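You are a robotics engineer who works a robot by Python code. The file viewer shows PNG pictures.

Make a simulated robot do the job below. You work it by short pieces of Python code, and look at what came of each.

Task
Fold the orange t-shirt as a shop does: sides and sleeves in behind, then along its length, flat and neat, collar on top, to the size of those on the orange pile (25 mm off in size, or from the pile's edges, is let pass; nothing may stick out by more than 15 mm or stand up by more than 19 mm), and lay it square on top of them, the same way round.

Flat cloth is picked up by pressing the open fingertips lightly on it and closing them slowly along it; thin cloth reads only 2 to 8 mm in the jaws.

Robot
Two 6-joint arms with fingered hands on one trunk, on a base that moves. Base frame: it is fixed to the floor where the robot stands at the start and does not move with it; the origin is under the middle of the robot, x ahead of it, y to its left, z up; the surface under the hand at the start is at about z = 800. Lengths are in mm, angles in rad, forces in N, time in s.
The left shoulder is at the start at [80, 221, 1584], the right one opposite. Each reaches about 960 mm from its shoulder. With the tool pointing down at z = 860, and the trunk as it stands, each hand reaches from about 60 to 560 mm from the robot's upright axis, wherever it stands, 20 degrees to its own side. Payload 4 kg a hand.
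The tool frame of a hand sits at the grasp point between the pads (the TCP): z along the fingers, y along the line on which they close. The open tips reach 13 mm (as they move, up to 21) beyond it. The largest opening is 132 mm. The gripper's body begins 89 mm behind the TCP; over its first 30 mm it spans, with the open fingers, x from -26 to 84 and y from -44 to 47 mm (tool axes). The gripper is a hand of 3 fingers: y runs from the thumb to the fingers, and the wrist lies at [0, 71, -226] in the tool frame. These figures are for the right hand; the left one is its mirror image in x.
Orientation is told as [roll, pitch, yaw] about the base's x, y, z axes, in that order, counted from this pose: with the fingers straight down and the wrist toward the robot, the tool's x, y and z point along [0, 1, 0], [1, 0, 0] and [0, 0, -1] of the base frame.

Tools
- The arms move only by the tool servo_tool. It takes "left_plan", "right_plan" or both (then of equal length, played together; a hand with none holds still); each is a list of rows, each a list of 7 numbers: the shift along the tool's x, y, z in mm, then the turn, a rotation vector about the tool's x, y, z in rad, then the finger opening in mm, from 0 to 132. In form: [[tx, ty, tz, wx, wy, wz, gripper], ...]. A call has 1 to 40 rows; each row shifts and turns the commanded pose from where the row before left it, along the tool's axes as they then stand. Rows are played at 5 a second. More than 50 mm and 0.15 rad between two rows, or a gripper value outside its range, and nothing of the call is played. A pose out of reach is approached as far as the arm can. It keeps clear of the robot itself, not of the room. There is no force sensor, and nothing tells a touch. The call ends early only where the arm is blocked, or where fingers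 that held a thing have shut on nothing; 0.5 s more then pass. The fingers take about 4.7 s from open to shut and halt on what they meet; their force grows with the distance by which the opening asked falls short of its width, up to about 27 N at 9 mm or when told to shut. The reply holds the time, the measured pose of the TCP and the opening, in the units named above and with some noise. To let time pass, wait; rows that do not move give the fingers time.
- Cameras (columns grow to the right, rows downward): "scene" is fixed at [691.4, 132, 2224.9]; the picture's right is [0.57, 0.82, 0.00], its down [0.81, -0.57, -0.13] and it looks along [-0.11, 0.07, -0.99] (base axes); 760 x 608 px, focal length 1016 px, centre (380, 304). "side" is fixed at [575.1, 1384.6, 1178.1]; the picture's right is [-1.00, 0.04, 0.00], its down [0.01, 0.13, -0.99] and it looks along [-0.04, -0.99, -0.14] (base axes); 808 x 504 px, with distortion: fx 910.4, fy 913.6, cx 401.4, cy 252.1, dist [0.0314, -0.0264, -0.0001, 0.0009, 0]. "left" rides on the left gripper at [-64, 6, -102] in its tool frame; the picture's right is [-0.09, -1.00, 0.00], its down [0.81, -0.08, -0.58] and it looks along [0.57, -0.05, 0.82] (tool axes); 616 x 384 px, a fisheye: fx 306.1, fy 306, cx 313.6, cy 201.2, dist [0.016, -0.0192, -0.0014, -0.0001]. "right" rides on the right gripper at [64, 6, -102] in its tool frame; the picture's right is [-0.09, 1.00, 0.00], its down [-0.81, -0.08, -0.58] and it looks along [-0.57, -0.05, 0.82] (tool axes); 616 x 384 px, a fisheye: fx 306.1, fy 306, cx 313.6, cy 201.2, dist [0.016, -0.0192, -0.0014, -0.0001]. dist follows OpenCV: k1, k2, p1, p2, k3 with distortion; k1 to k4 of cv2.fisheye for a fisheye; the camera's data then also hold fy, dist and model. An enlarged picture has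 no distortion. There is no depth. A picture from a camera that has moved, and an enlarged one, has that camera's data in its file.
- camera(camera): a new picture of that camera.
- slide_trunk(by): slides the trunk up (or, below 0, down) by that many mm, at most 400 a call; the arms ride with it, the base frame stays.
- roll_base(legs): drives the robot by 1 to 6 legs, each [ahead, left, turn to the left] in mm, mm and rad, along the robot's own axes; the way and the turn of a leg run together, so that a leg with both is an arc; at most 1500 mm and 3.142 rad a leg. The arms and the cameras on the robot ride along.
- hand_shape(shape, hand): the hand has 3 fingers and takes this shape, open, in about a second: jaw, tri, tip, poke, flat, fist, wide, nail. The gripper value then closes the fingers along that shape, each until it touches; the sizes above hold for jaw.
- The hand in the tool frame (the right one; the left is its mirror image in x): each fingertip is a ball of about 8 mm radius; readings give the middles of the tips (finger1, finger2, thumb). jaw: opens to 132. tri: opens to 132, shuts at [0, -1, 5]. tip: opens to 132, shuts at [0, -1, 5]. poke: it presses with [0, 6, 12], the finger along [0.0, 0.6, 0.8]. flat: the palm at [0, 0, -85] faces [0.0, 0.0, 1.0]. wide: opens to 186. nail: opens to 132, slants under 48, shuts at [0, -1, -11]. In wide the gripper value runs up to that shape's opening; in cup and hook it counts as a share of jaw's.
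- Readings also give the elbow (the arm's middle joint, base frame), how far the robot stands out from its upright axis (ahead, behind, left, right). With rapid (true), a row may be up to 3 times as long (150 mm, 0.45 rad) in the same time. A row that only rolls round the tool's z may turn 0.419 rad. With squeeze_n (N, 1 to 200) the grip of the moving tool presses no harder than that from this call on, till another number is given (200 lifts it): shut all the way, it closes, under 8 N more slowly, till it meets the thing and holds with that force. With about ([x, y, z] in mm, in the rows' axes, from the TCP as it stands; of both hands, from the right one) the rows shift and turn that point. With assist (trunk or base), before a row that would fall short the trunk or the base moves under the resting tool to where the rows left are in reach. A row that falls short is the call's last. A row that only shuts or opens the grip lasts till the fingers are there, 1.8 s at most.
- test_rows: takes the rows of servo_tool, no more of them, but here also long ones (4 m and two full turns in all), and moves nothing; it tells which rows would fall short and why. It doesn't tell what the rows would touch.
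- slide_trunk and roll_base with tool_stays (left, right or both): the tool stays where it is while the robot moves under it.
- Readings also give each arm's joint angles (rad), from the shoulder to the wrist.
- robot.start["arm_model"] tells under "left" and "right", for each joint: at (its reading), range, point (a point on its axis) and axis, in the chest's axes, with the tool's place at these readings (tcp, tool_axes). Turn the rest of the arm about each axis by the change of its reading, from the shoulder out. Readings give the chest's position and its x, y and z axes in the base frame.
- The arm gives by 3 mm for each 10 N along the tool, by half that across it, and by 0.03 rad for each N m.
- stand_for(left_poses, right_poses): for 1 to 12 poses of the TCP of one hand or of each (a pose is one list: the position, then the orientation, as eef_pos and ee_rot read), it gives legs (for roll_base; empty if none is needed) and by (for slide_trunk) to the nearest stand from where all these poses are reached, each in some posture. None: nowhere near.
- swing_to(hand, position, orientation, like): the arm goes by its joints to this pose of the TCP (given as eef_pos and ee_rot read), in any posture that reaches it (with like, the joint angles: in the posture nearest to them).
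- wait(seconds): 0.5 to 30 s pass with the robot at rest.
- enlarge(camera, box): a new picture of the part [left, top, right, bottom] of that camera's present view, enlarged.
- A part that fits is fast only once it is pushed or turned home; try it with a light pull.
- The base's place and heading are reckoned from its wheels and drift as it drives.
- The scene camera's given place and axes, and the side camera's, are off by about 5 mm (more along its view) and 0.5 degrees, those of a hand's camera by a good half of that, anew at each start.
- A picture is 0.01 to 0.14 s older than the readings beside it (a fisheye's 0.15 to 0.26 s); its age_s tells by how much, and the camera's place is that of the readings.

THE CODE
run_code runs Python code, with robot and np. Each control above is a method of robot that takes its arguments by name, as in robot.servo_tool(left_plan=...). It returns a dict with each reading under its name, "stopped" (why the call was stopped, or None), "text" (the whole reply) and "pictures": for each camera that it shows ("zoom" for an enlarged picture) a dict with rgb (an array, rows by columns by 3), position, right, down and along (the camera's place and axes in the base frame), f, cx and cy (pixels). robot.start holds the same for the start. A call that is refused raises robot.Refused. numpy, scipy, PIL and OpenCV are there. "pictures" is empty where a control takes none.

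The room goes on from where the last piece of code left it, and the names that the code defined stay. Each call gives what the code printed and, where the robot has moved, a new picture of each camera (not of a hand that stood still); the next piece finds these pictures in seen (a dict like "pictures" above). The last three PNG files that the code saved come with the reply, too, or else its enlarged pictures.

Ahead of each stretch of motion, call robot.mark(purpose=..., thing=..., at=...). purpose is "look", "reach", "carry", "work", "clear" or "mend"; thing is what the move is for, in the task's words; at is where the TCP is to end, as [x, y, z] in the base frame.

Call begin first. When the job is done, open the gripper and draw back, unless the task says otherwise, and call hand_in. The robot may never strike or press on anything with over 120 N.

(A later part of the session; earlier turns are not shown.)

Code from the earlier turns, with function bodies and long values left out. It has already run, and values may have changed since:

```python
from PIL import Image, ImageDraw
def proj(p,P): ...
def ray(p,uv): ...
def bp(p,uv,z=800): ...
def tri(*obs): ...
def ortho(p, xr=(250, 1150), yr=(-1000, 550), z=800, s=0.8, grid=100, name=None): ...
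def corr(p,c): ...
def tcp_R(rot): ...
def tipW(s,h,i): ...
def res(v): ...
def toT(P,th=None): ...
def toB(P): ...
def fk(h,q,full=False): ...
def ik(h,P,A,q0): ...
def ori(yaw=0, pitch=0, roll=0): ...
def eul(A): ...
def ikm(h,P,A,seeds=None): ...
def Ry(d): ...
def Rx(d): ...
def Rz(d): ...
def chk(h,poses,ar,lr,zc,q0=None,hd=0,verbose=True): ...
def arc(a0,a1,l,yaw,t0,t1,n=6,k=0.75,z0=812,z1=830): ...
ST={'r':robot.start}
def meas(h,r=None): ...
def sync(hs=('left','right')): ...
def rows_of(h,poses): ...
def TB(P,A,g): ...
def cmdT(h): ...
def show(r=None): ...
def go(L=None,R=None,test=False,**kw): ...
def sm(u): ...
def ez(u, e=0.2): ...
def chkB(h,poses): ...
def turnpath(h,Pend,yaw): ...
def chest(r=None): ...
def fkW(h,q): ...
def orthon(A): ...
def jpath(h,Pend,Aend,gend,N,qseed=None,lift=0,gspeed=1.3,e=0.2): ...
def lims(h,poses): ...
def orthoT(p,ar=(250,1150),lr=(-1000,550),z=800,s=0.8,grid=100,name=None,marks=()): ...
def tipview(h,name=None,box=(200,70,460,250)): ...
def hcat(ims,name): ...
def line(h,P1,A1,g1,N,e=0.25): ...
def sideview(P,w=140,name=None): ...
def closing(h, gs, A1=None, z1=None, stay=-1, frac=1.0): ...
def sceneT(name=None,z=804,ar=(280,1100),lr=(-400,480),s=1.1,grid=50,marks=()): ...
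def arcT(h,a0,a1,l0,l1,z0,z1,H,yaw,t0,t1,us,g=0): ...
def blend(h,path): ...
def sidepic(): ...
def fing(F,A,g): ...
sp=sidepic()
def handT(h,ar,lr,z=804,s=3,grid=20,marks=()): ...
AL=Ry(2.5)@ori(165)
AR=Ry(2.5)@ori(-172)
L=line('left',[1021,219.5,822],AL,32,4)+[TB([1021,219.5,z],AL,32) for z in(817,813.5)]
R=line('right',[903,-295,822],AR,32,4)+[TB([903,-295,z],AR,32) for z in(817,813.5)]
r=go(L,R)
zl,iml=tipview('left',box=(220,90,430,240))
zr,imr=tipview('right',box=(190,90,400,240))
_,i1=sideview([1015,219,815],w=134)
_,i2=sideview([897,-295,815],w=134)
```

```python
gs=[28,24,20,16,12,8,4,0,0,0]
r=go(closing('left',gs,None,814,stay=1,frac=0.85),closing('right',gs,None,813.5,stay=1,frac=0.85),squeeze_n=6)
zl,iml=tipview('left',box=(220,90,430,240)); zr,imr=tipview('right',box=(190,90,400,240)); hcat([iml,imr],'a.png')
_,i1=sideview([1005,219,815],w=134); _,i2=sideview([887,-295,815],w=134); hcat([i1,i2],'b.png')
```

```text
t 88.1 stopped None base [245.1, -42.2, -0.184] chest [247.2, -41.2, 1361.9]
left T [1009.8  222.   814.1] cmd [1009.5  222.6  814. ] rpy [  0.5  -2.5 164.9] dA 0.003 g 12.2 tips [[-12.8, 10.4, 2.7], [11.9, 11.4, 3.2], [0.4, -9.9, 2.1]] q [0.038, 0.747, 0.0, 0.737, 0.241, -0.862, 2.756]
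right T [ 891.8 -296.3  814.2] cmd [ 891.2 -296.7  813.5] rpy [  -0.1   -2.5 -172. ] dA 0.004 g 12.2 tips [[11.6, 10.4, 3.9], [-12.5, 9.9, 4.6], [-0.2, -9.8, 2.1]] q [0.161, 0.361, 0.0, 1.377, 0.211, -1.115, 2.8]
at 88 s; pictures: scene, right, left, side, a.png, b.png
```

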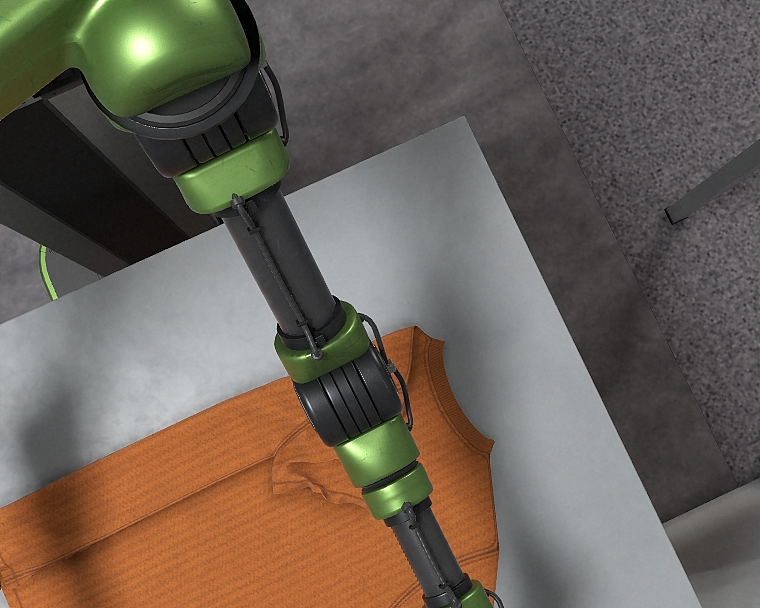

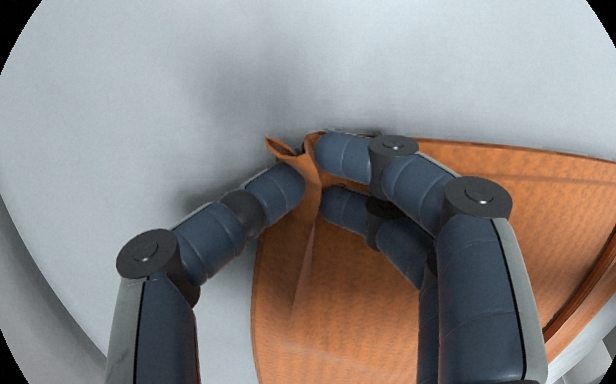

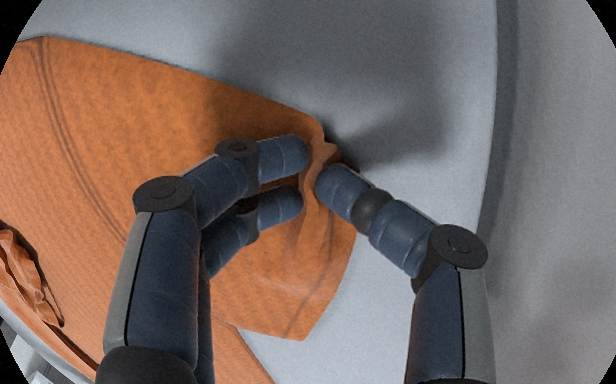

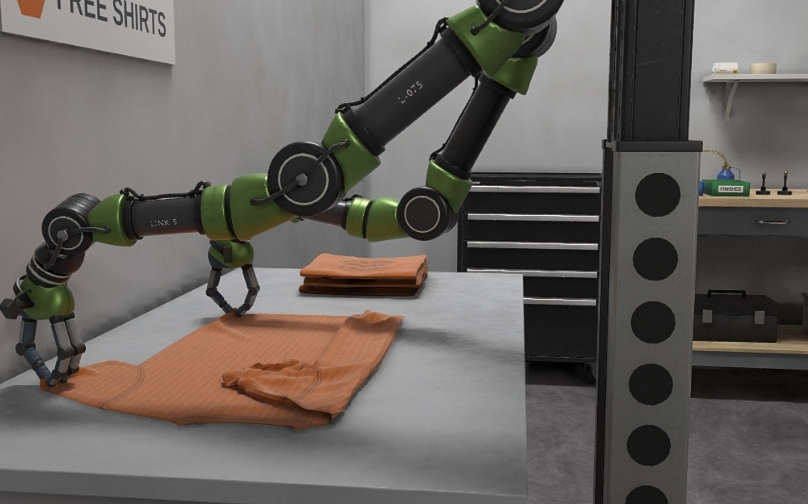

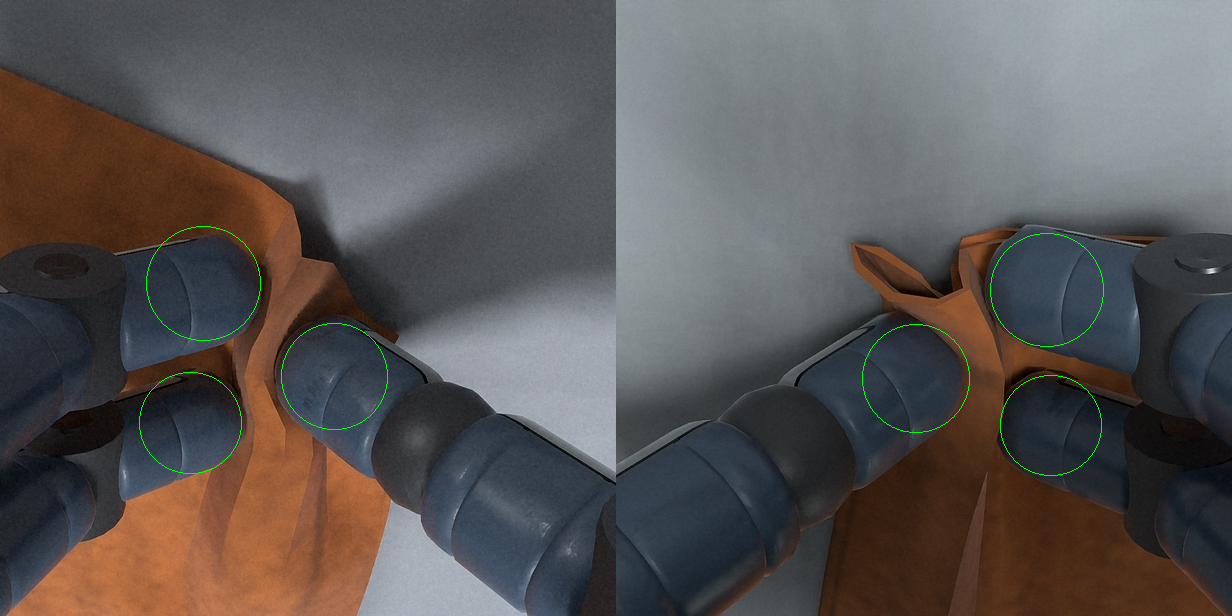

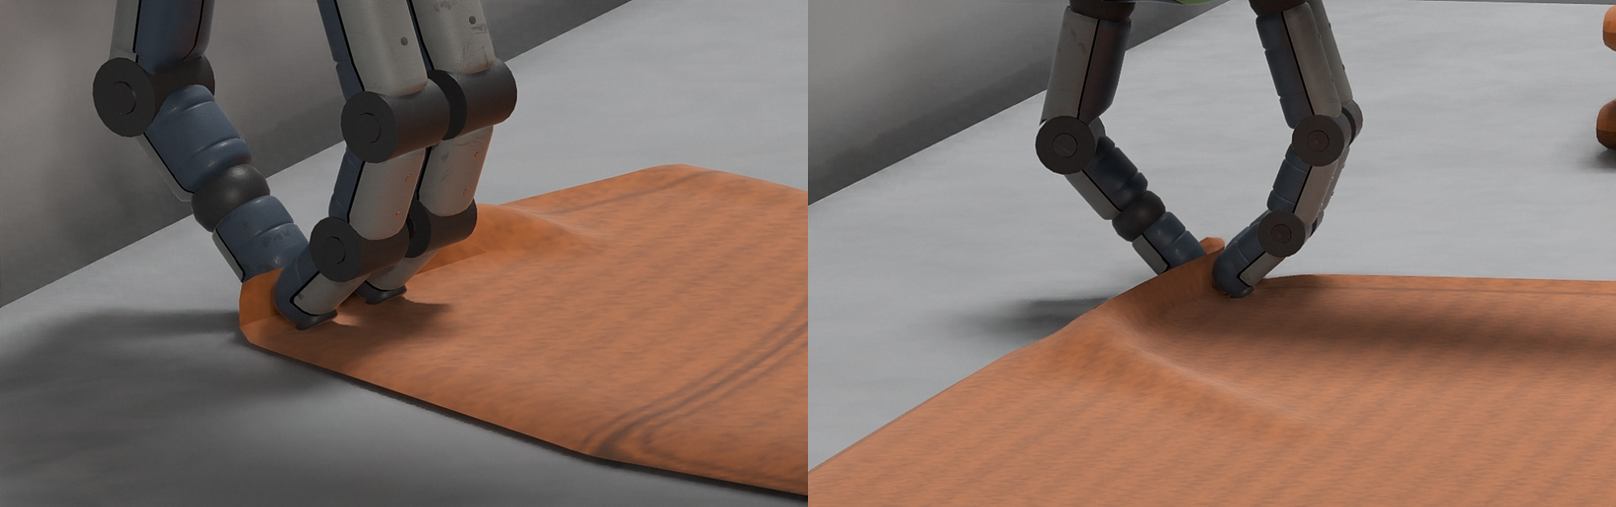

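```python
robot.mark(purpose='work',thing='far side and sleeve of the orange t-shirt',at=[float(x) for x in toB([655,226,838])])
L=[];R=[]
n=22
for i in range(1,n+1):
    w=float(ez(i/n,0.15)); u=0.79*w; th=np.pi*u
    L.append(TB([835+174.5*np.cos(th),222.6+5*w,814+24*u+155*np.sin(th)],Ry(2.5-34*w)@ori(165-2*w),0))
    u2=0.66*w; th=np.pi*u2
    R.append(TB([830+61.2*np.cos(th),-296.7-3*w,813.5+18*u2+54*np.sin(th)],Ry(2.5-36*w)@ori(-172+2*w),0))
chkB('left',L); chkB('right',R); print(lims('left',L),lims('right',R))
r=go(L,R)
_,i1=sideview([760,200,850],w=260,name='a.png')
hcat([sceneT(ar=(450,950),lr=(-250,430),s=1),handT('right',(700,950),(-400,-150),z=808,s=2)],'c.png')
```

```text
left 3 [1025.   44.  864.] err 0.0 [ 0.04  0.64  0.    1.05  0.23 -1.    2.78] elbow [ 335.  232. 1085.]
left 7 [976.  54. 936.] err 0.0 [ 0.05  0.44  0.    1.56  0.22 -1.18  2.82] elbow [ 275.  231. 1040.]
left 11 [895.  69. 976.] err 0.0 [ 0.07  0.21  0.    1.99  0.24 -1.25  2.82] elbow [ 195.  228. 1004.]
left 15 [805.  87. 975.] err 0.0 [ 0.09 -0.1   0.    2.3   0.29 -1.13  2.75] elbow [ 80. 221. 985.]
left 19 [735. 100. 937.] err 0.0 [ 0.14 -0.44  0.    2.39  0.43 -0.8   2.55] elbow [ -42.  204. 1006.]
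left 21 [726. 102. 928.] err 0.0 [ 0.15 -0.48  0.    2.38  0.48 -0.74  2.5 ] elbow [ -58.  201. 1012.]
right 3 [ 823. -448.  829.] err 0.0 [ 0.17  0.32  0.    1.46  0.24 -1.09  2.78] elbow [ 232. -246. 1018.]
right 7 [ 811. -447.  852.] err 0.0 [ 0.19  0.21  0.    1.64  0.28 -1.03  2.74] elbow [ 195. -242. 1004.]
right 11 [ 790. -444.  869.] err 0.0 [ 0.21  0.09  0.    1.8   0.35 -0.95  2.68] elbow [ 151. -236.  992.]
right 15 [ 763. -440.  877.] err 0.0 [ 0.25 -0.05  0.    1.92  0.47 -0.83  2.57] elbow [ 101. -226.  986.]
right 19 [ 739. -436.  874.] err 0.0 [ 0.29 -0.17  0.    1.97  0.65 -0.68  2.37] elbow [  56. -213.  986.]
right 21 [ 736. -435.  873.] err 0.0 [ 0.29 -0.19  0.    1.98  0.69 -0.66  2.33] elbow [  49. -211.  987.]
(np.float64(23.2), np.float64(0.032), 'zmin', np.float64(817.0)) (np.float64(6.9), np.float64(0.034), 'zmin', np.float64(815.0))
t 93.8 stopped None base [245.1, -42.2, -0.184] chest [244.6, -40.7, 1361.8]
left T [697.4 227.7 928. ] cmd [697.1 227.6 928. ] rpy [-10.   29.8 160.1] dA 0.006 g 3.3 tips [[-12.8, 7.2, 4.5], [11.1, 6.6, 3.6], [0.3, -6.8, 2.3]] q [0.147, -0.487, 0.0, 2.382, 0.485, -0.745, 2.492]
right T [ 800.8 -299.7  872.2] cmd [ 800.5 -299.7  872.7] rpy [   6.8   32.8 -168. ] dA 0.005 g 3.7 tips [[12.0, 6.6, 4.2], [-11.9, 6.7, 4.1], [0.4, -7.6, 3.1]] q [0.295, -0.194, 0.0, 1.981, 0.693, -0.658, 2.327]
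at 94 s; pictures: scene, right, left, side, a.png, c.png
```

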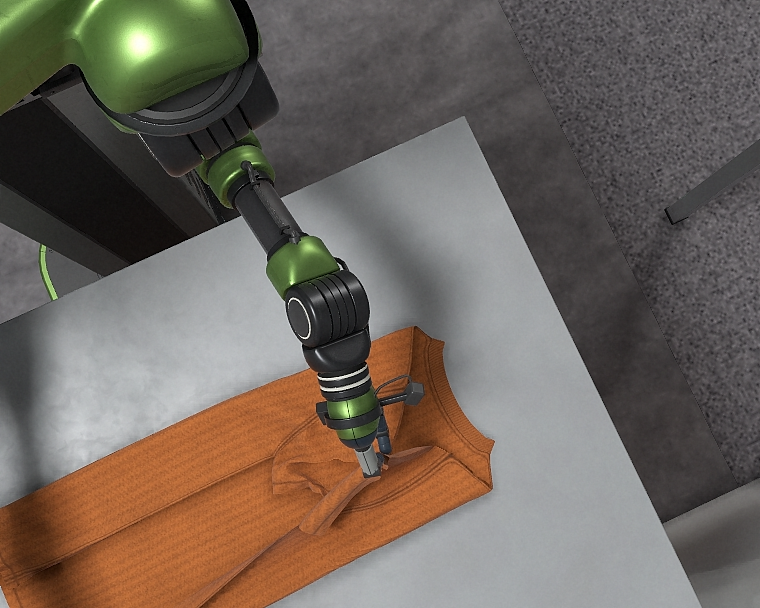

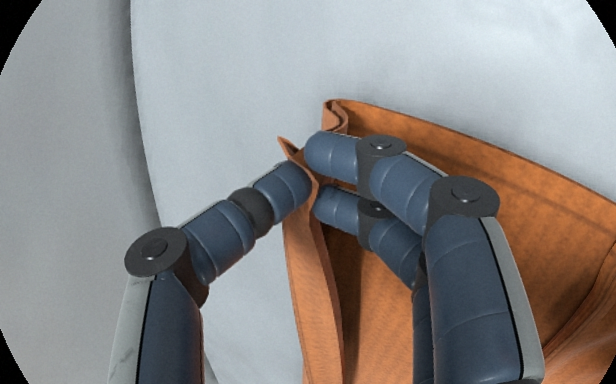

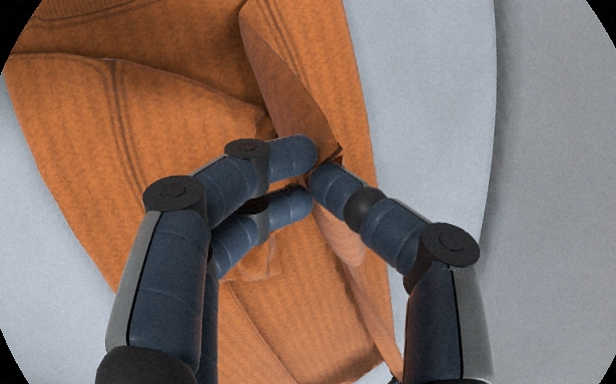

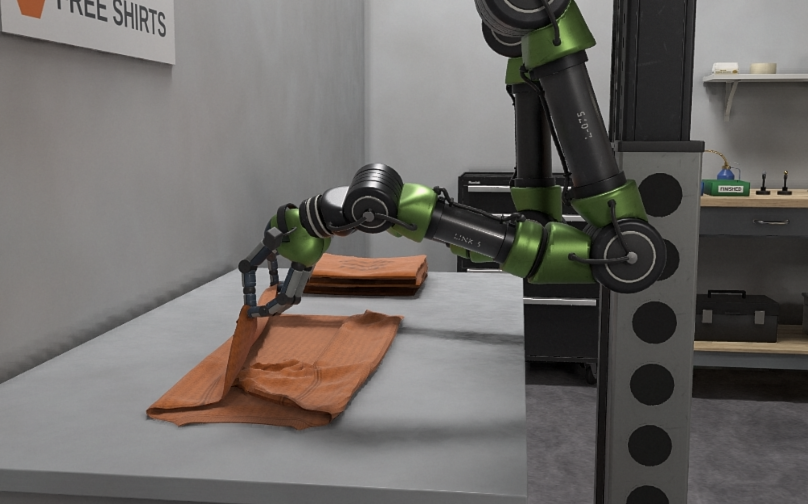

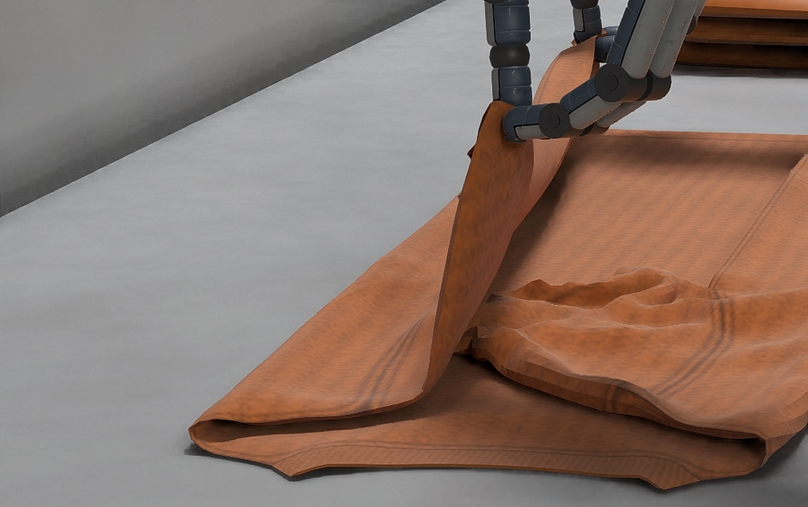

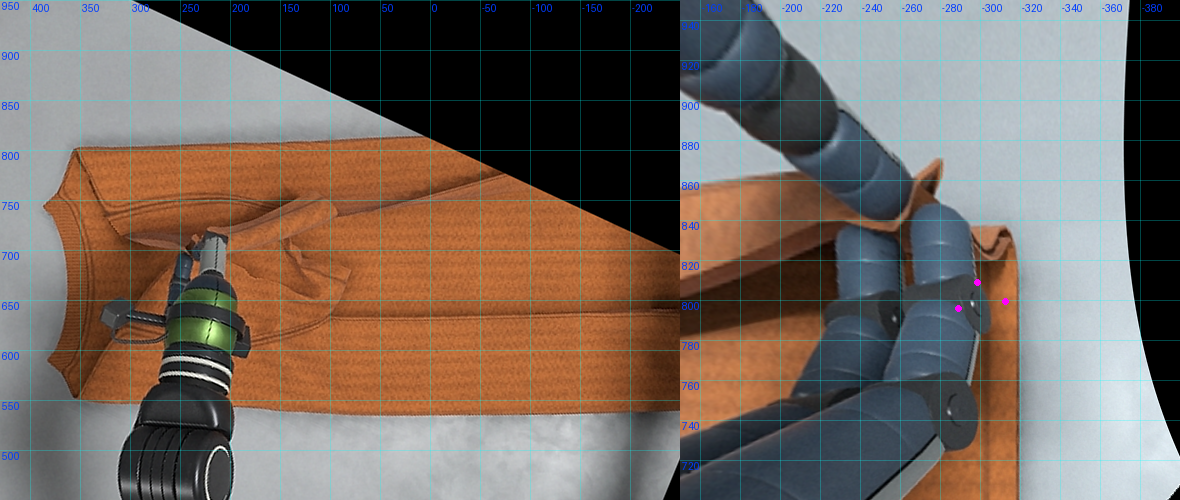

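```python
L=line('left',[634,226,843],Ry(-31)@ori(163),0,11,e=0.2)
R=[]
for i in range(1,12):
    u=float(ez(i/11,0.2)); R.append(TB([800.5-32*u,-299.7,872.7-42*u**1.3],Ry(-33.5-8*u)@ori(-170),0))
chkB('left',L); chkB('right',R)
r=go(L,R)
_,i1=sideview([700,200,830],w=260,name='a.png')
hcat([sceneT(ar=(450,950),lr=(-250,430),s=1),handT('right',(700,950),(-400,-150),z=808,s=2)],'c.png')
```

```text
left 3 [706. 105. 900.] err 0.0 [ 0.16 -0.55  0.    2.33  0.56 -0.65  2.4 ] elbow [ -82.  195. 1023.]
left 7 [677. 109. 861.] err 0.0 [ 0.18 -0.64  0.    2.27  0.72 -0.54  2.2 ] elbow [-110.  186. 1039.]
left 10 [664. 111. 843.] err 0.0 [ 0.19 -0.68  0.    2.23  0.83 -0.5   2.08] elbow [-120.  182. 1045.]
right 3 [ 725. -434.  863.] err 0.0 [ 0.31 -0.23  0.    1.96  0.82 -0.59  2.19] elbow [  34. -206.  988.]
right 7 [ 711. -431.  842.] err 0.0 [ 0.34 -0.29  0.    1.91  1.09 -0.51  1.91] elbow [  14. -197.  992.]
right 10 [ 704. -430.  831.] err 0.0 [ 0.35 -0.31  0.    1.88  1.25 -0.49  1.74] elbow [   6. -193.  993.]
t 96.1 stopped None base [245.1, -42.2, -0.184] chest [244.0, -40.6, 1361.8]
left T [641.5 226.9 854.9] cmd [634. 226. 843.] rpy [-10.1  29.3 160.1] dA 0.006 g 3.3 tips [[-12.8, 7.2, 4.5], [11.1, 6.6, 3.6], [0.3, -6.8, 2.3]] q [0.188, -0.667, 0.0, 2.262, 0.77, -0.529, 2.147]
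right T [ 769.8 -299.7  832.2] cmd [ 768.5 -299.7  830.7] rpy [   8.8   40.6 -166.7] dA 0.002 g 3.7 tips [[12.0, 6.6, 4.2], [-11.9, 6.7, 4.1], [0.4, -7.6, 3.1]] q [0.356, -0.318, 0.0, 1.888, 1.241, -0.501, 1.745]
at 96 s; pictures: scene, right, left, side, a.png, c.png
```

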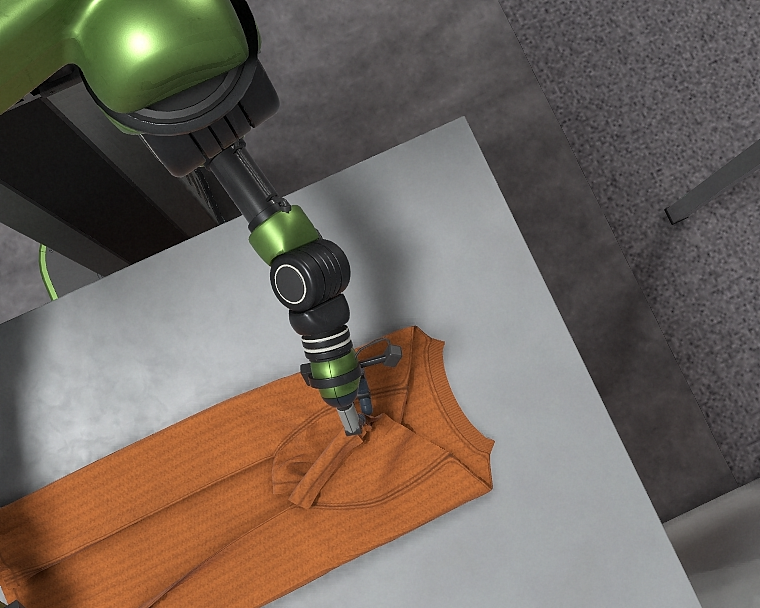

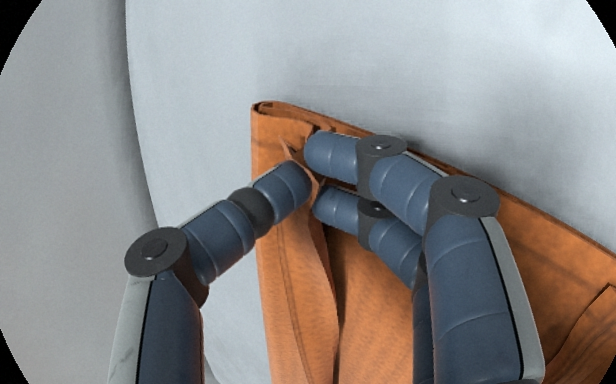

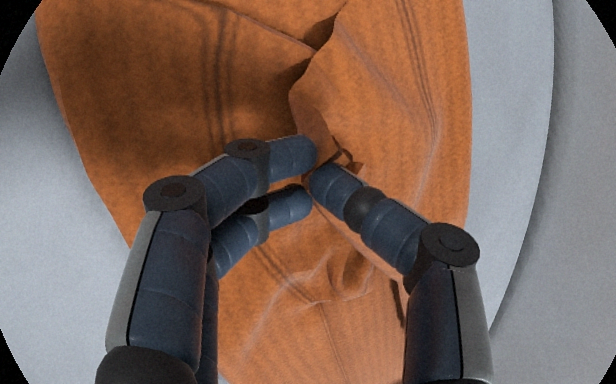

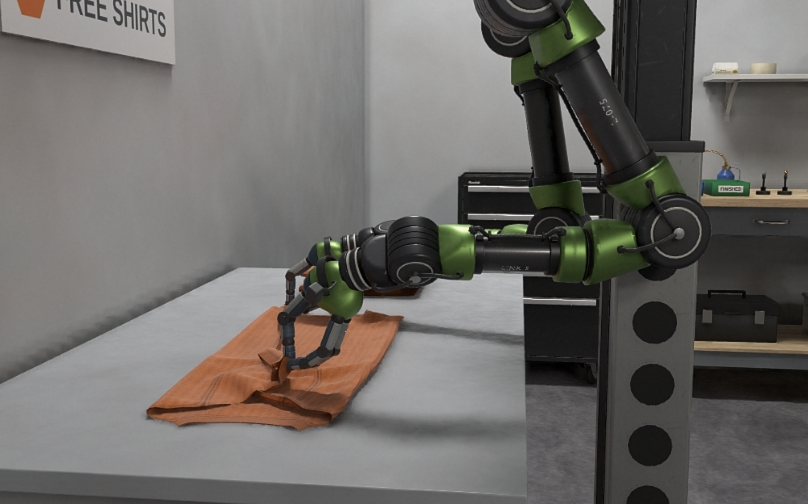

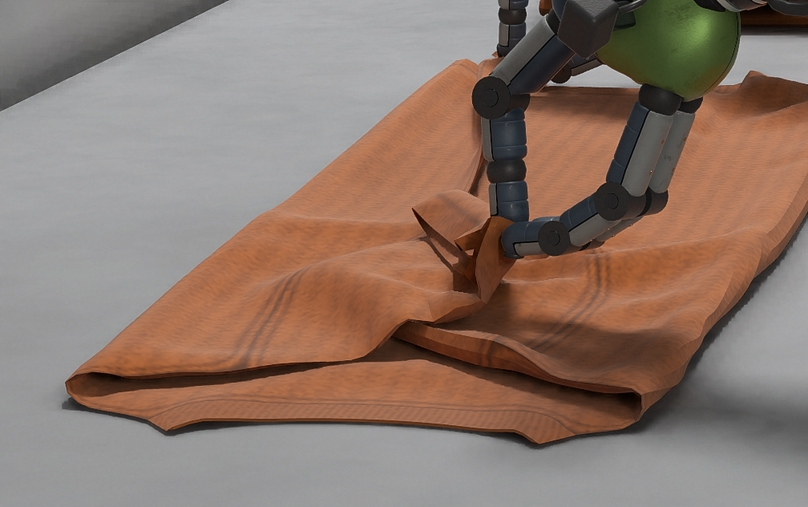

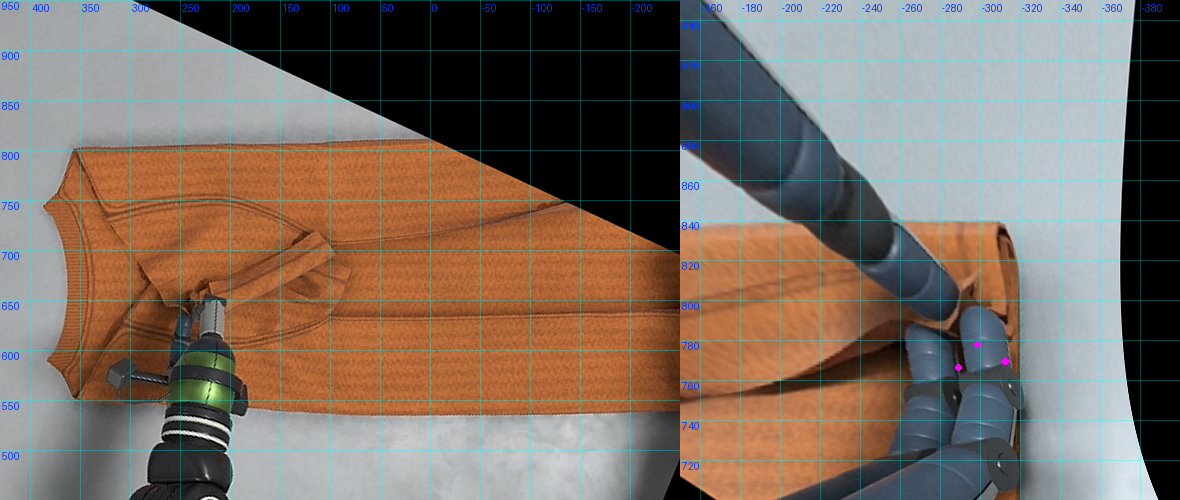

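```python
sync()
robot.mark(purpose='work',thing='far side and sleeve of the orange t-shirt',at=[float(x) for x in toB([628,226,843])])
L=line('left',[626,226,843],Ry(-21)@ori(164),0,4)
R=line('right',[755,-300,829],Ry(-40)@ori(-170),0,4)
gs=[8,13,18,23,28,32,34]
L+=[TB([626-a,226,z],Ry(t)@ori(165),g) for a,z,t,g in zip([0,1,4,9,15,22,30],[843,844,844,844,844,844,843],[-20,-19,-17,-15,-12,-9,-6],gs)]
R+=[TB([755-a,-300,z],Ry(t)@ori(-170),g) for a,z,t,g in zip([0,1,4,9,15,22,30],[830,831,832,832,832,832,831],[-39,-37,-34,-30,-25,-20,-15],gs)]
chkB('left',L); go(L,R,test=True)
```

```text
left 3 [656. 113. 843.] err 0.0 [ 0.16 -0.62  0.    2.28  0.49 -0.7   2.46] elbow [-103.  191. 1034.]
left 7 [647. 114. 844.] err 0.0 [ 0.14 -0.58  0.    2.31  0.37 -0.84  2.6 ] elbow [ -92.  196. 1028.]
left 10 [626. 118. 843.] err 0.0 [ 0.13 -0.54  0.    2.34  0.3  -1.05  2.7 ] elbow [ -79.  199. 1021.]
every row is in reach
left fingertips at the last pose, as now bent (base frame): [[626.0, 131.0, 838.0], [616.0, 109.0, 838.0], [633.0, 115.0, 841.0]]
right fingertips at the last pose, as now bent (base frame): [[655.0, -435.0, 826.0], [655.0, -411.0, 825.0], [669.0, -423.0, 830.0]]
at 96 s; pictures: scene, side
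```

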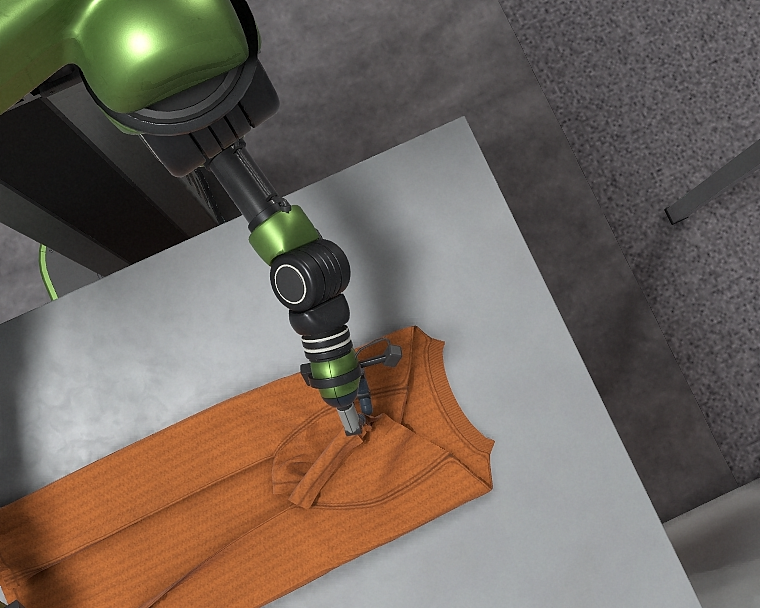

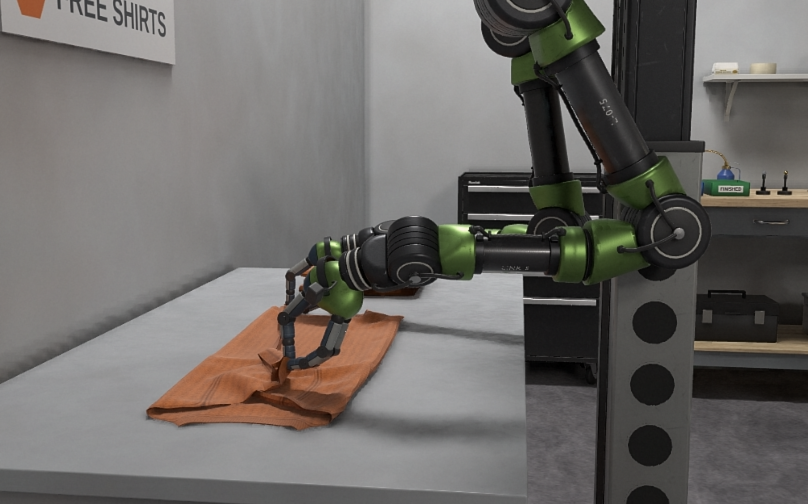

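```python
r=go(L,R)
_,i1=sideview([680,200,830],w=260,name='a.png')
hcat([sceneT(ar=(450,950),lr=(-250,430),s=1),handT('right',(650,900),(-400,-150),z=812,s=2)],'c.png')
```

```text
t 99.1 stopped None base [245.1, -42.2, -0.184] chest [244.4, -40.7, 1361.8]
left T [596.1 225.7 843.4] cmd [596. 226. 843.] rpy [ -1.6   6.  165.3] dA 0.008 g 33.7 tips [[-12.5, 25.7, 5.0], [11.8, 24.5, 5.0], [-0.2, -25.7, 3.9]] q [0.127, -0.56, 0.0, 2.347, 0.288, -1.031, 2.707]
right T [ 724.2 -300.5  831.2] cmd [ 725. -300.  831.] rpy [   2.7   14.9 -170. ] dA 0.006 g 32.6 tips [[12.3, 25.1, 5.5], [-12.4, 25.6, 5.9], [0.0, -26.5, 3.8]] q [0.319, -0.243, 0.0, 2.047, 0.463, -0.949, 2.525]
at 99 s; pictures: scene, right, left, side, a.png, c.png
```

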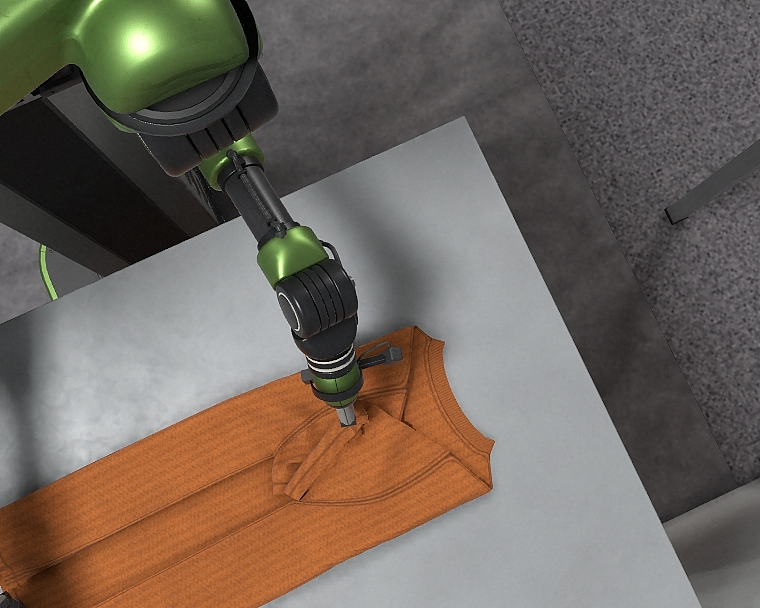

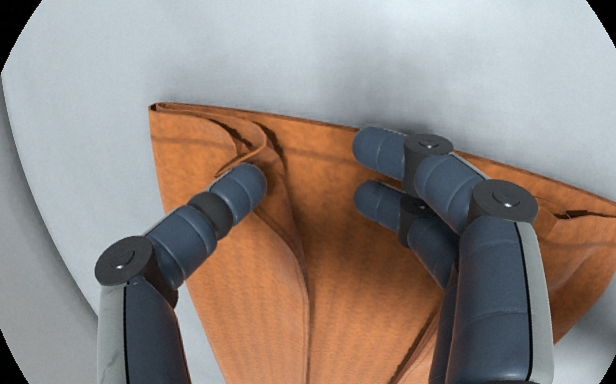

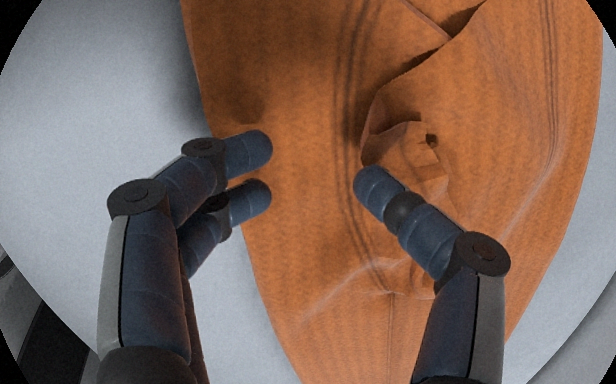

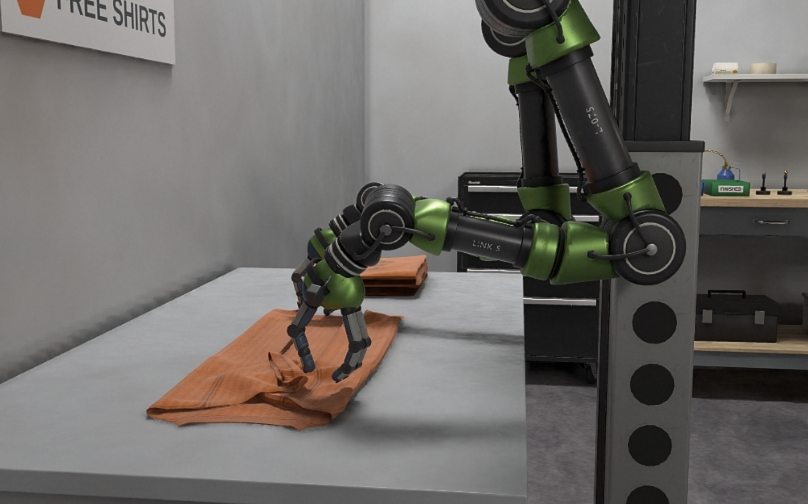

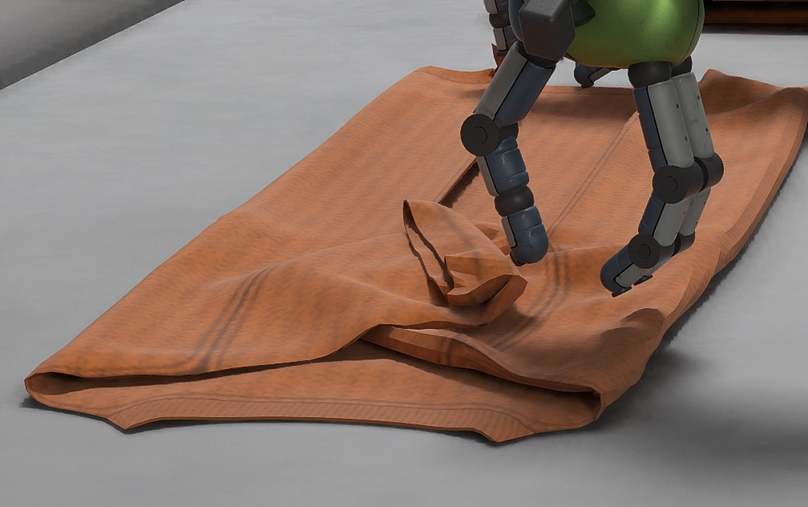

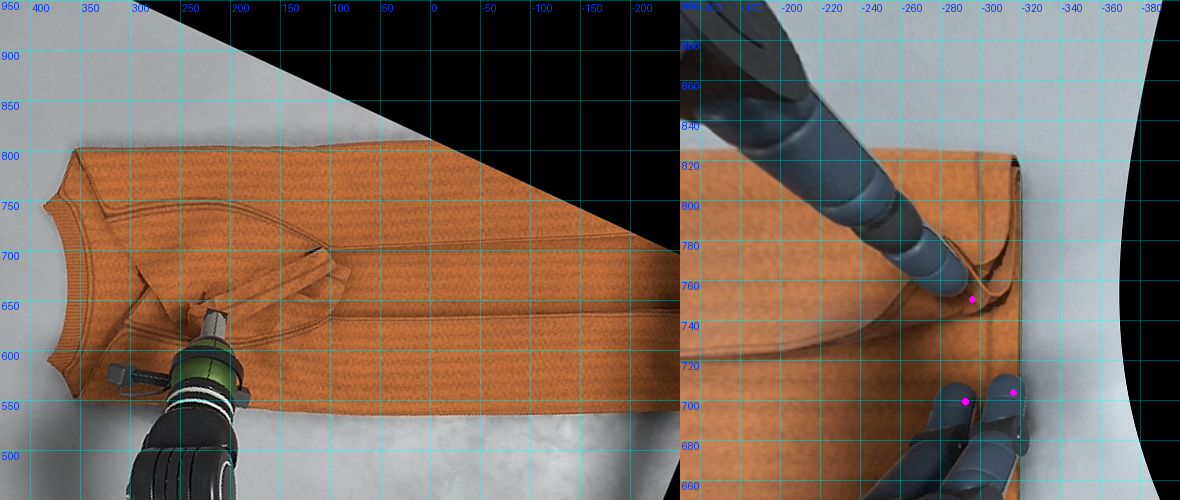

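```python
robot.mark(purpose='work',thing='curled far cuff and hem corner of the orange t-shirt',at=[float(x) for x in toB([665,190,875])])
R=[TB([725-a,-300,z],Ry(t)@ori(-170),34) for a,z,t in zip([6,14,24,35,46,55,61,64,65,65],[830,829,829,829,829,833,842,854,864,868],[-11,-7,-4,-2,0,0,0,0,0,0])]
L=[]
for i in range(1,11):
    u=float(ez(i/10,0.25)); w=float(sm((i/10-0.15)/0.85))
    L.append(TB([596+54*w,226-36*w,843+37*float(sm(i/4))],Ry(-6+6*u)@ori(165+3*u),34+26*u))
chkB('left',L)
r=go(L,R)
zs,i1=sideview([670,180,830],w=160,name='a.png')
z1=robot.enlarge(camera='left',box=[200,30,480,310])['pictures']['zoom']; Image.fromarray(z1['rgb']).save('b.png')
hcat([orthoT(z1,(580,780),(70,290),z=835,s=3),handT('right',(500,880),(-400,-150),z=812,s=1.6,grid=50)],'c.png')
```

```text
left 3 [636. 109. 880.] err 0.0 [ 0.08 -0.46  0.    2.41  0.22 -1.22  2.83] elbow [ -52.  210. 1009.]
left 7 [667.  79. 880.] err 0.0 [-0.04 -0.32  0.    2.32  0.11 -1.31  2.98] elbow [  1. 224. 994.]
left 9 [673.  73. 880.] err 1.5 [-0.05 -0.29  0.    2.3   0.1  -1.33  3.  ] elbow [ 12. 225. 992.]
t 101.6 stopped None base [245.1, -42.2, -0.184] chest [244.8, -40.8, 1361.8]
left T [650.7 191.  880.1] cmd [650. 190. 880.] rpy [  0.2   0.3 168. ] dA 0.006 g 59.2 tips [[-12.2, 37.5, 4.9], [11.8, 37.2, 4.9], [-0.3, -40.1, 4.4]] q [-0.054, -0.298, 0.0, 2.316, 0.099, -1.318, 3.009]
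right T [ 660.1 -299.9  868. ] cmd [ 660. -300.  868.] rpy [   0.1   -0.3 -169.9] dA 0.006 g 32.9 tips [[12.3, 25.1, 5.5], [-12.4, 25.6, 5.9], [0.0, -26.5, 3.8]] q [0.326, -0.222, 0.0, 2.218, 0.325, -1.379, 2.669]
at 102 s; pictures: scene, right, left, side, a.png, b.png, c.png
```

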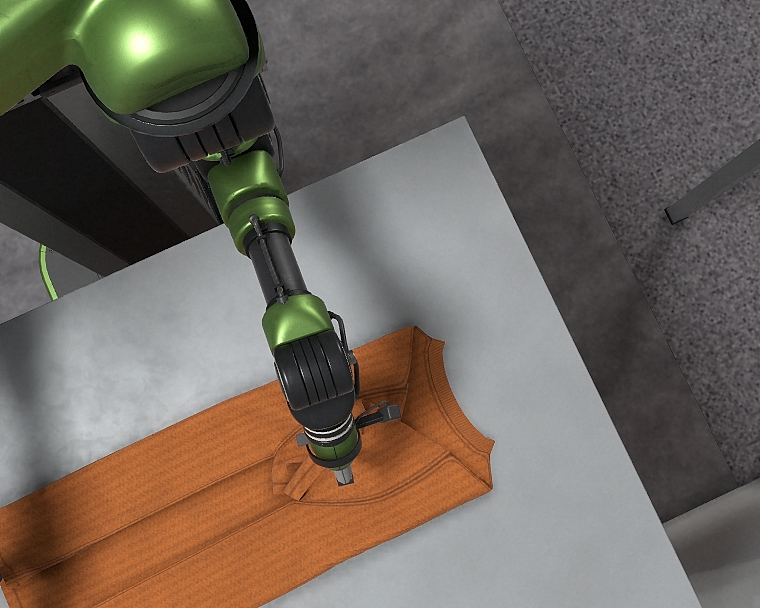

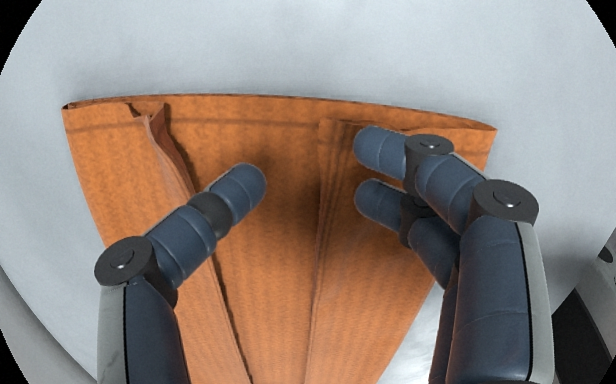

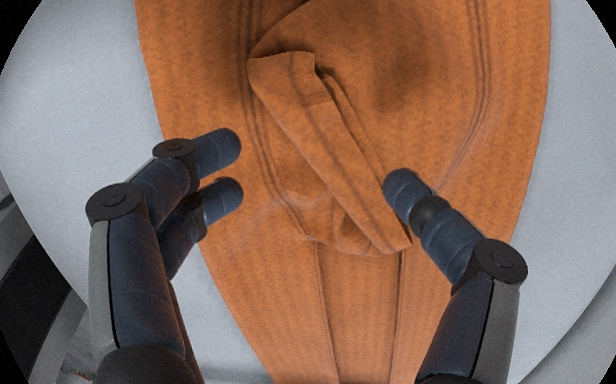

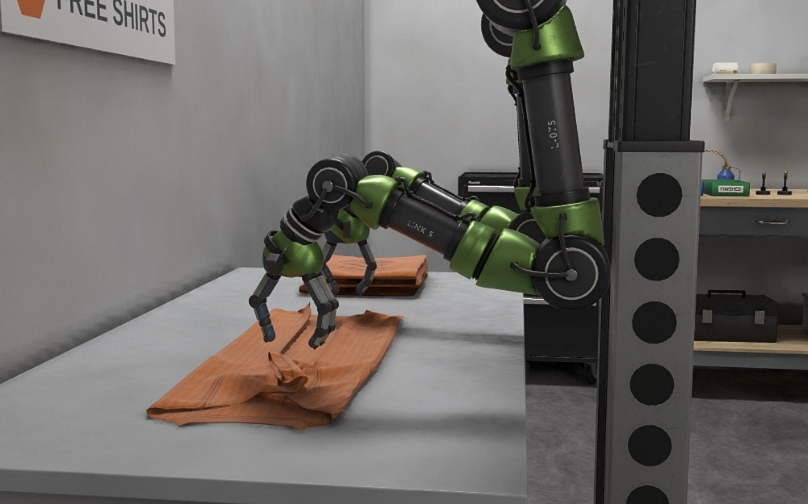

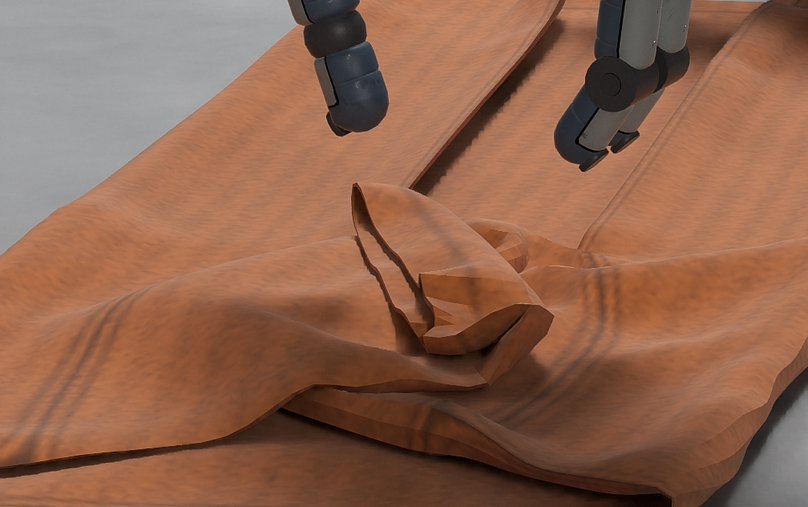

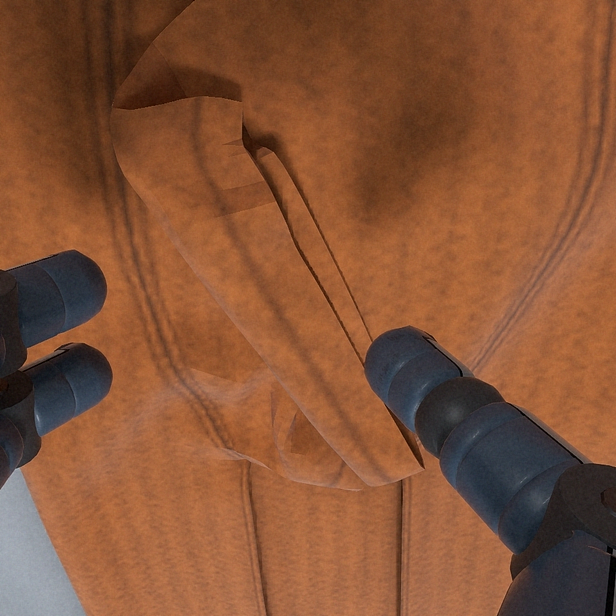

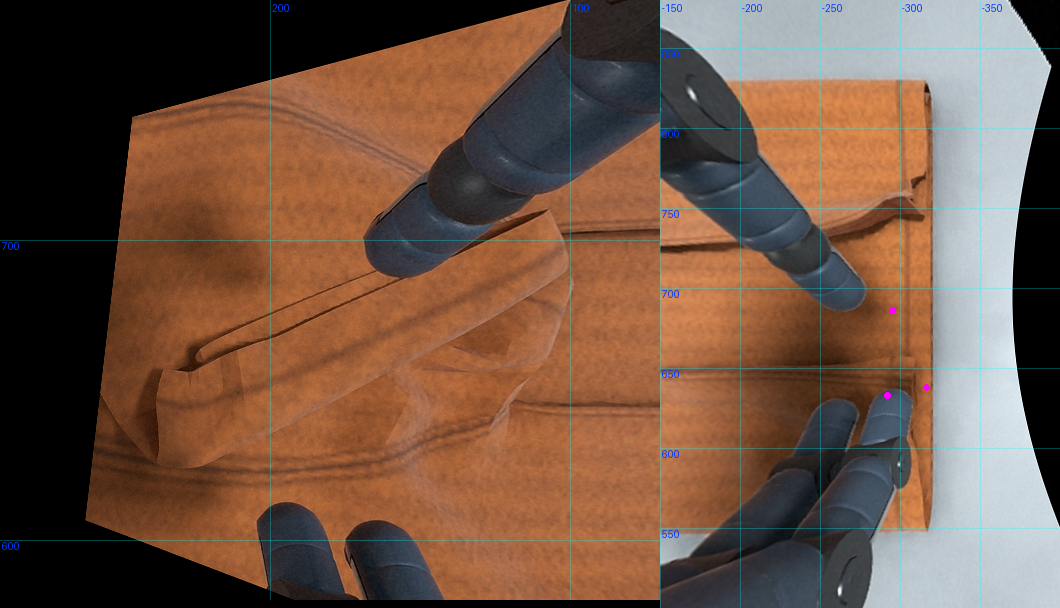

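```python
z1=robot.enlarge(camera='right',box=[100,85,210,195])['pictures']['zoom']; z2=robot.enlarge(camera='right',box=[300,90,500,200])['pictures']['zoom']
hcat([Image.fromarray(z1['rgb']),Image.fromarray(z2['rgb'])],'a.png')
zs2,i2=sideview([690,-300,820],w=160,name='b.png')
```

```text
at 102 s; pictures: a.png, b.png
```

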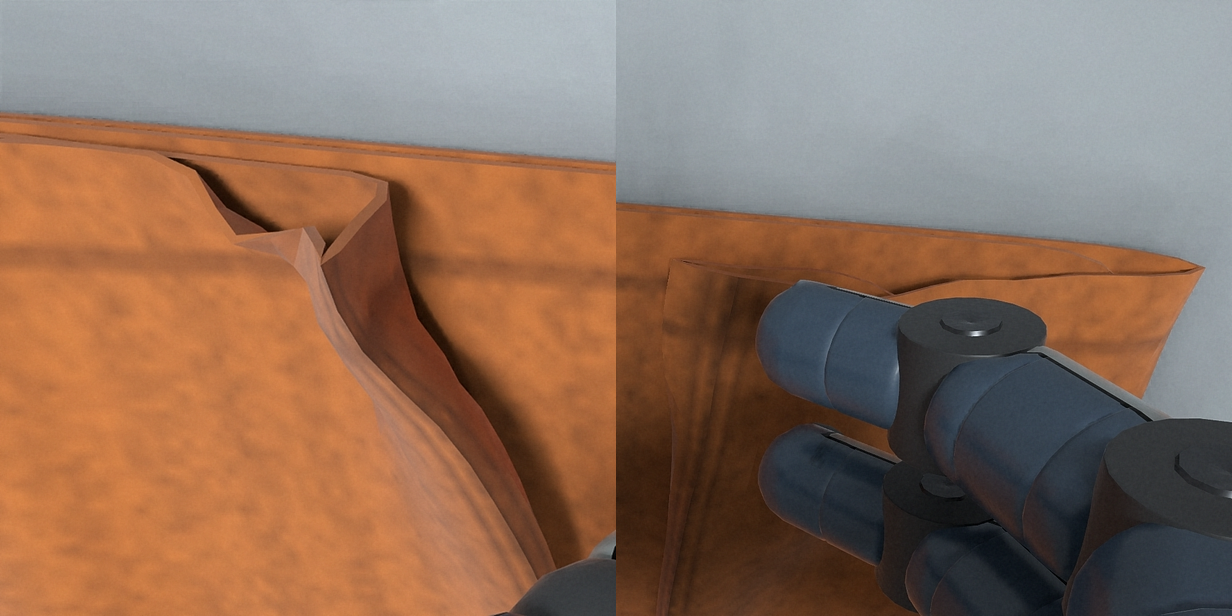

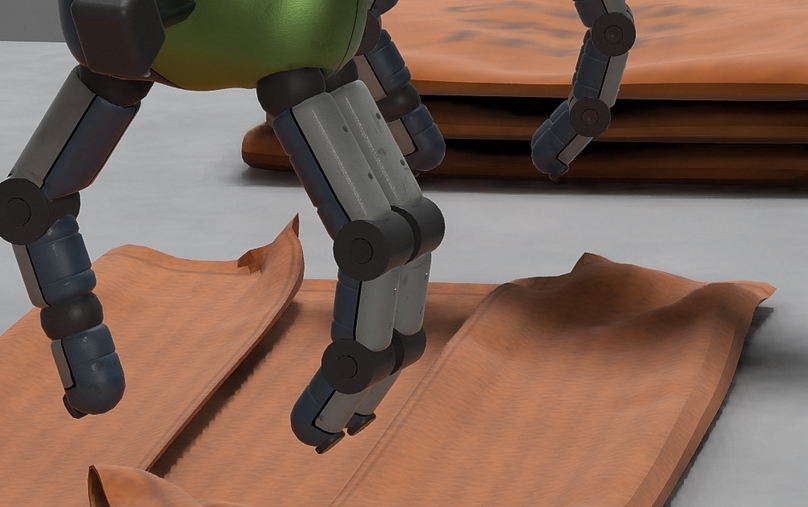

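```python
robot.mark(purpose='mend',thing='curled far cuff and hem corner of the orange t-shirt',at=[float(x) for x in toB([580,160,870])])
def thumb(T,A,g): return np.array(T,float)-A@np.array([0,-(g/2+9),4])
AL=Ry(16)@ori(156); AR=Ry(14)@ori(-172); n_=np.array([-0.87,-0.5,0]); T0=np.array([690,199,0.])
L=line('left',thumb(T0-3*n_+[0,0,862],AL,60),AL,60,8)
for s_,z_ in [(-2,849),(0,840),(5,837),(13,837),(22,837),(32,838),(43,838),(54,836),(65,833),(76,831),(86,830),(95,833),(101,843),(104,857),(105,866)]:
    L.append(TB(thumb(T0+n_*s_+[0,0,z_],AL,60),AL,60))
R=[]
P,A,g=cmdT('right'); Pe=thumb([783,-304,858],AR,44)
R=line('right',Pe,AR,44,8)
for a_,z_ in [(783,843),(782,829),(779,822),(773,820.5),(766,820),(758,820),(750,819.5),(742,819.5),(734,819),(726,819),(718,819),(711,823),(707,834),(705,848),(704,858)]:
    R.append(TB(thumb([a_,-304,z_],AR,44),AR,44))
chkB('left',L); chkB('right',R)
r=go(L,R)
zs,i1=sideview([670,180,830],w=200); zs2,i2=sideview([690,-300,820],w=160); hcat([i1,i2],'a.png')
hcat([sceneT(ar=(450,950),lr=(-250,430),s=1),handT('right',(500,880),(-400,-150),z=812,s=1.3,grid=50)],'c.png')
```

```text
left 3 [680.  85. 878.] err 0.0 [ 0.03 -0.17  0.    2.22  0.22 -1.52  2.88] elbow [ 54. 220. 986.]
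left 7 [687.  97. 876.] err 0.0 [ 0.08 -0.07  0.    2.12  0.29 -1.69  2.78] elbow [ 95. 222. 986.]
left 11 [672.  92. 851.] err 0.0 [ 0.06 -0.13  0.    2.1   0.28 -1.61  2.78] elbow [ 72. 220. 985.]
left 15 [633.  78. 850.] err 0.0 [-0.01 -0.22  0.    2.19  0.26 -1.58  2.83] elbow [ 35. 221. 988.]
left 19 [595.  64. 847.] err 0.0 [-0.09 -0.32  0.    2.26  0.23 -1.54  2.9 ] elbow [ -2. 229. 994.]
left 22 [585.  61. 880.] err 0.0 [-0.12 -0.32  0.    2.35  0.22 -1.63  2.95] elbow [  1. 230. 994.]
right 3 [ 643. -423.  869.] err 0.0 [ 0.26 -0.02  0.    2.03  0.24 -1.49  2.77] elbow [ 112. -229.  987.]
right 7 [ 688. -436.  869.] err 0.0 [ 0.22  0.18  0.    1.82  0.19 -1.57  2.82] elbow [ 182. -243. 1000.]
right 11 [ 679. -434.  832.] err 0.0 [ 0.23  0.13  0.    1.77  0.19 -1.48  2.8 ] elbow [ 164. -240.  995.]
right 15 [ 648. -429.  831.] err 0.0 [ 0.24  0.05  0.    1.86  0.2  -1.49  2.79] elbow [ 135. -234.  989.]
right 19 [ 618. -423.  834.] err 0.0 [ 0.27 -0.03  0.    1.96  0.2  -1.52  2.77] elbow [ 107. -228.  986.]
right 22 [ 611. -422.  869.] err 0.0 [ 0.27 -0.02  0.    2.05  0.21 -1.62  2.79] elbow [ 111. -229.  986.]
t 106.8 stopped None base [245.1, -42.2, -0.184] chest [245.0, -40.9, 1361.8]
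left T [566.  162.4 879. ] cmd [565.5 162.4 879.7] rpy [  6.5 -14.5 155.4] dA 0.005 g 59.2 tips [[-12.2, 37.5, 4.9], [11.8, 37.2, 4.9], [-0.3, -40.1, 4.4]] q [-0.126, -0.33, 0.0, 2.365, 0.209, -1.625, 2.957]
right T [ 675.  -308.4  869.7] cmd [ 675.2 -308.3  869.3] rpy [  -2.   -14.  -171.9] dA 0.003 g 41.4 tips [[11.9, 28.9, 6.2], [-11.8, 28.2, 6.7], [0.6, -30.9, 3.4]] q [0.278, -0.026, 0.0, 2.065, 0.208, -1.627, 2.786]
at 107 s; pictures: scene, right, left, side, a.png, c.png
```

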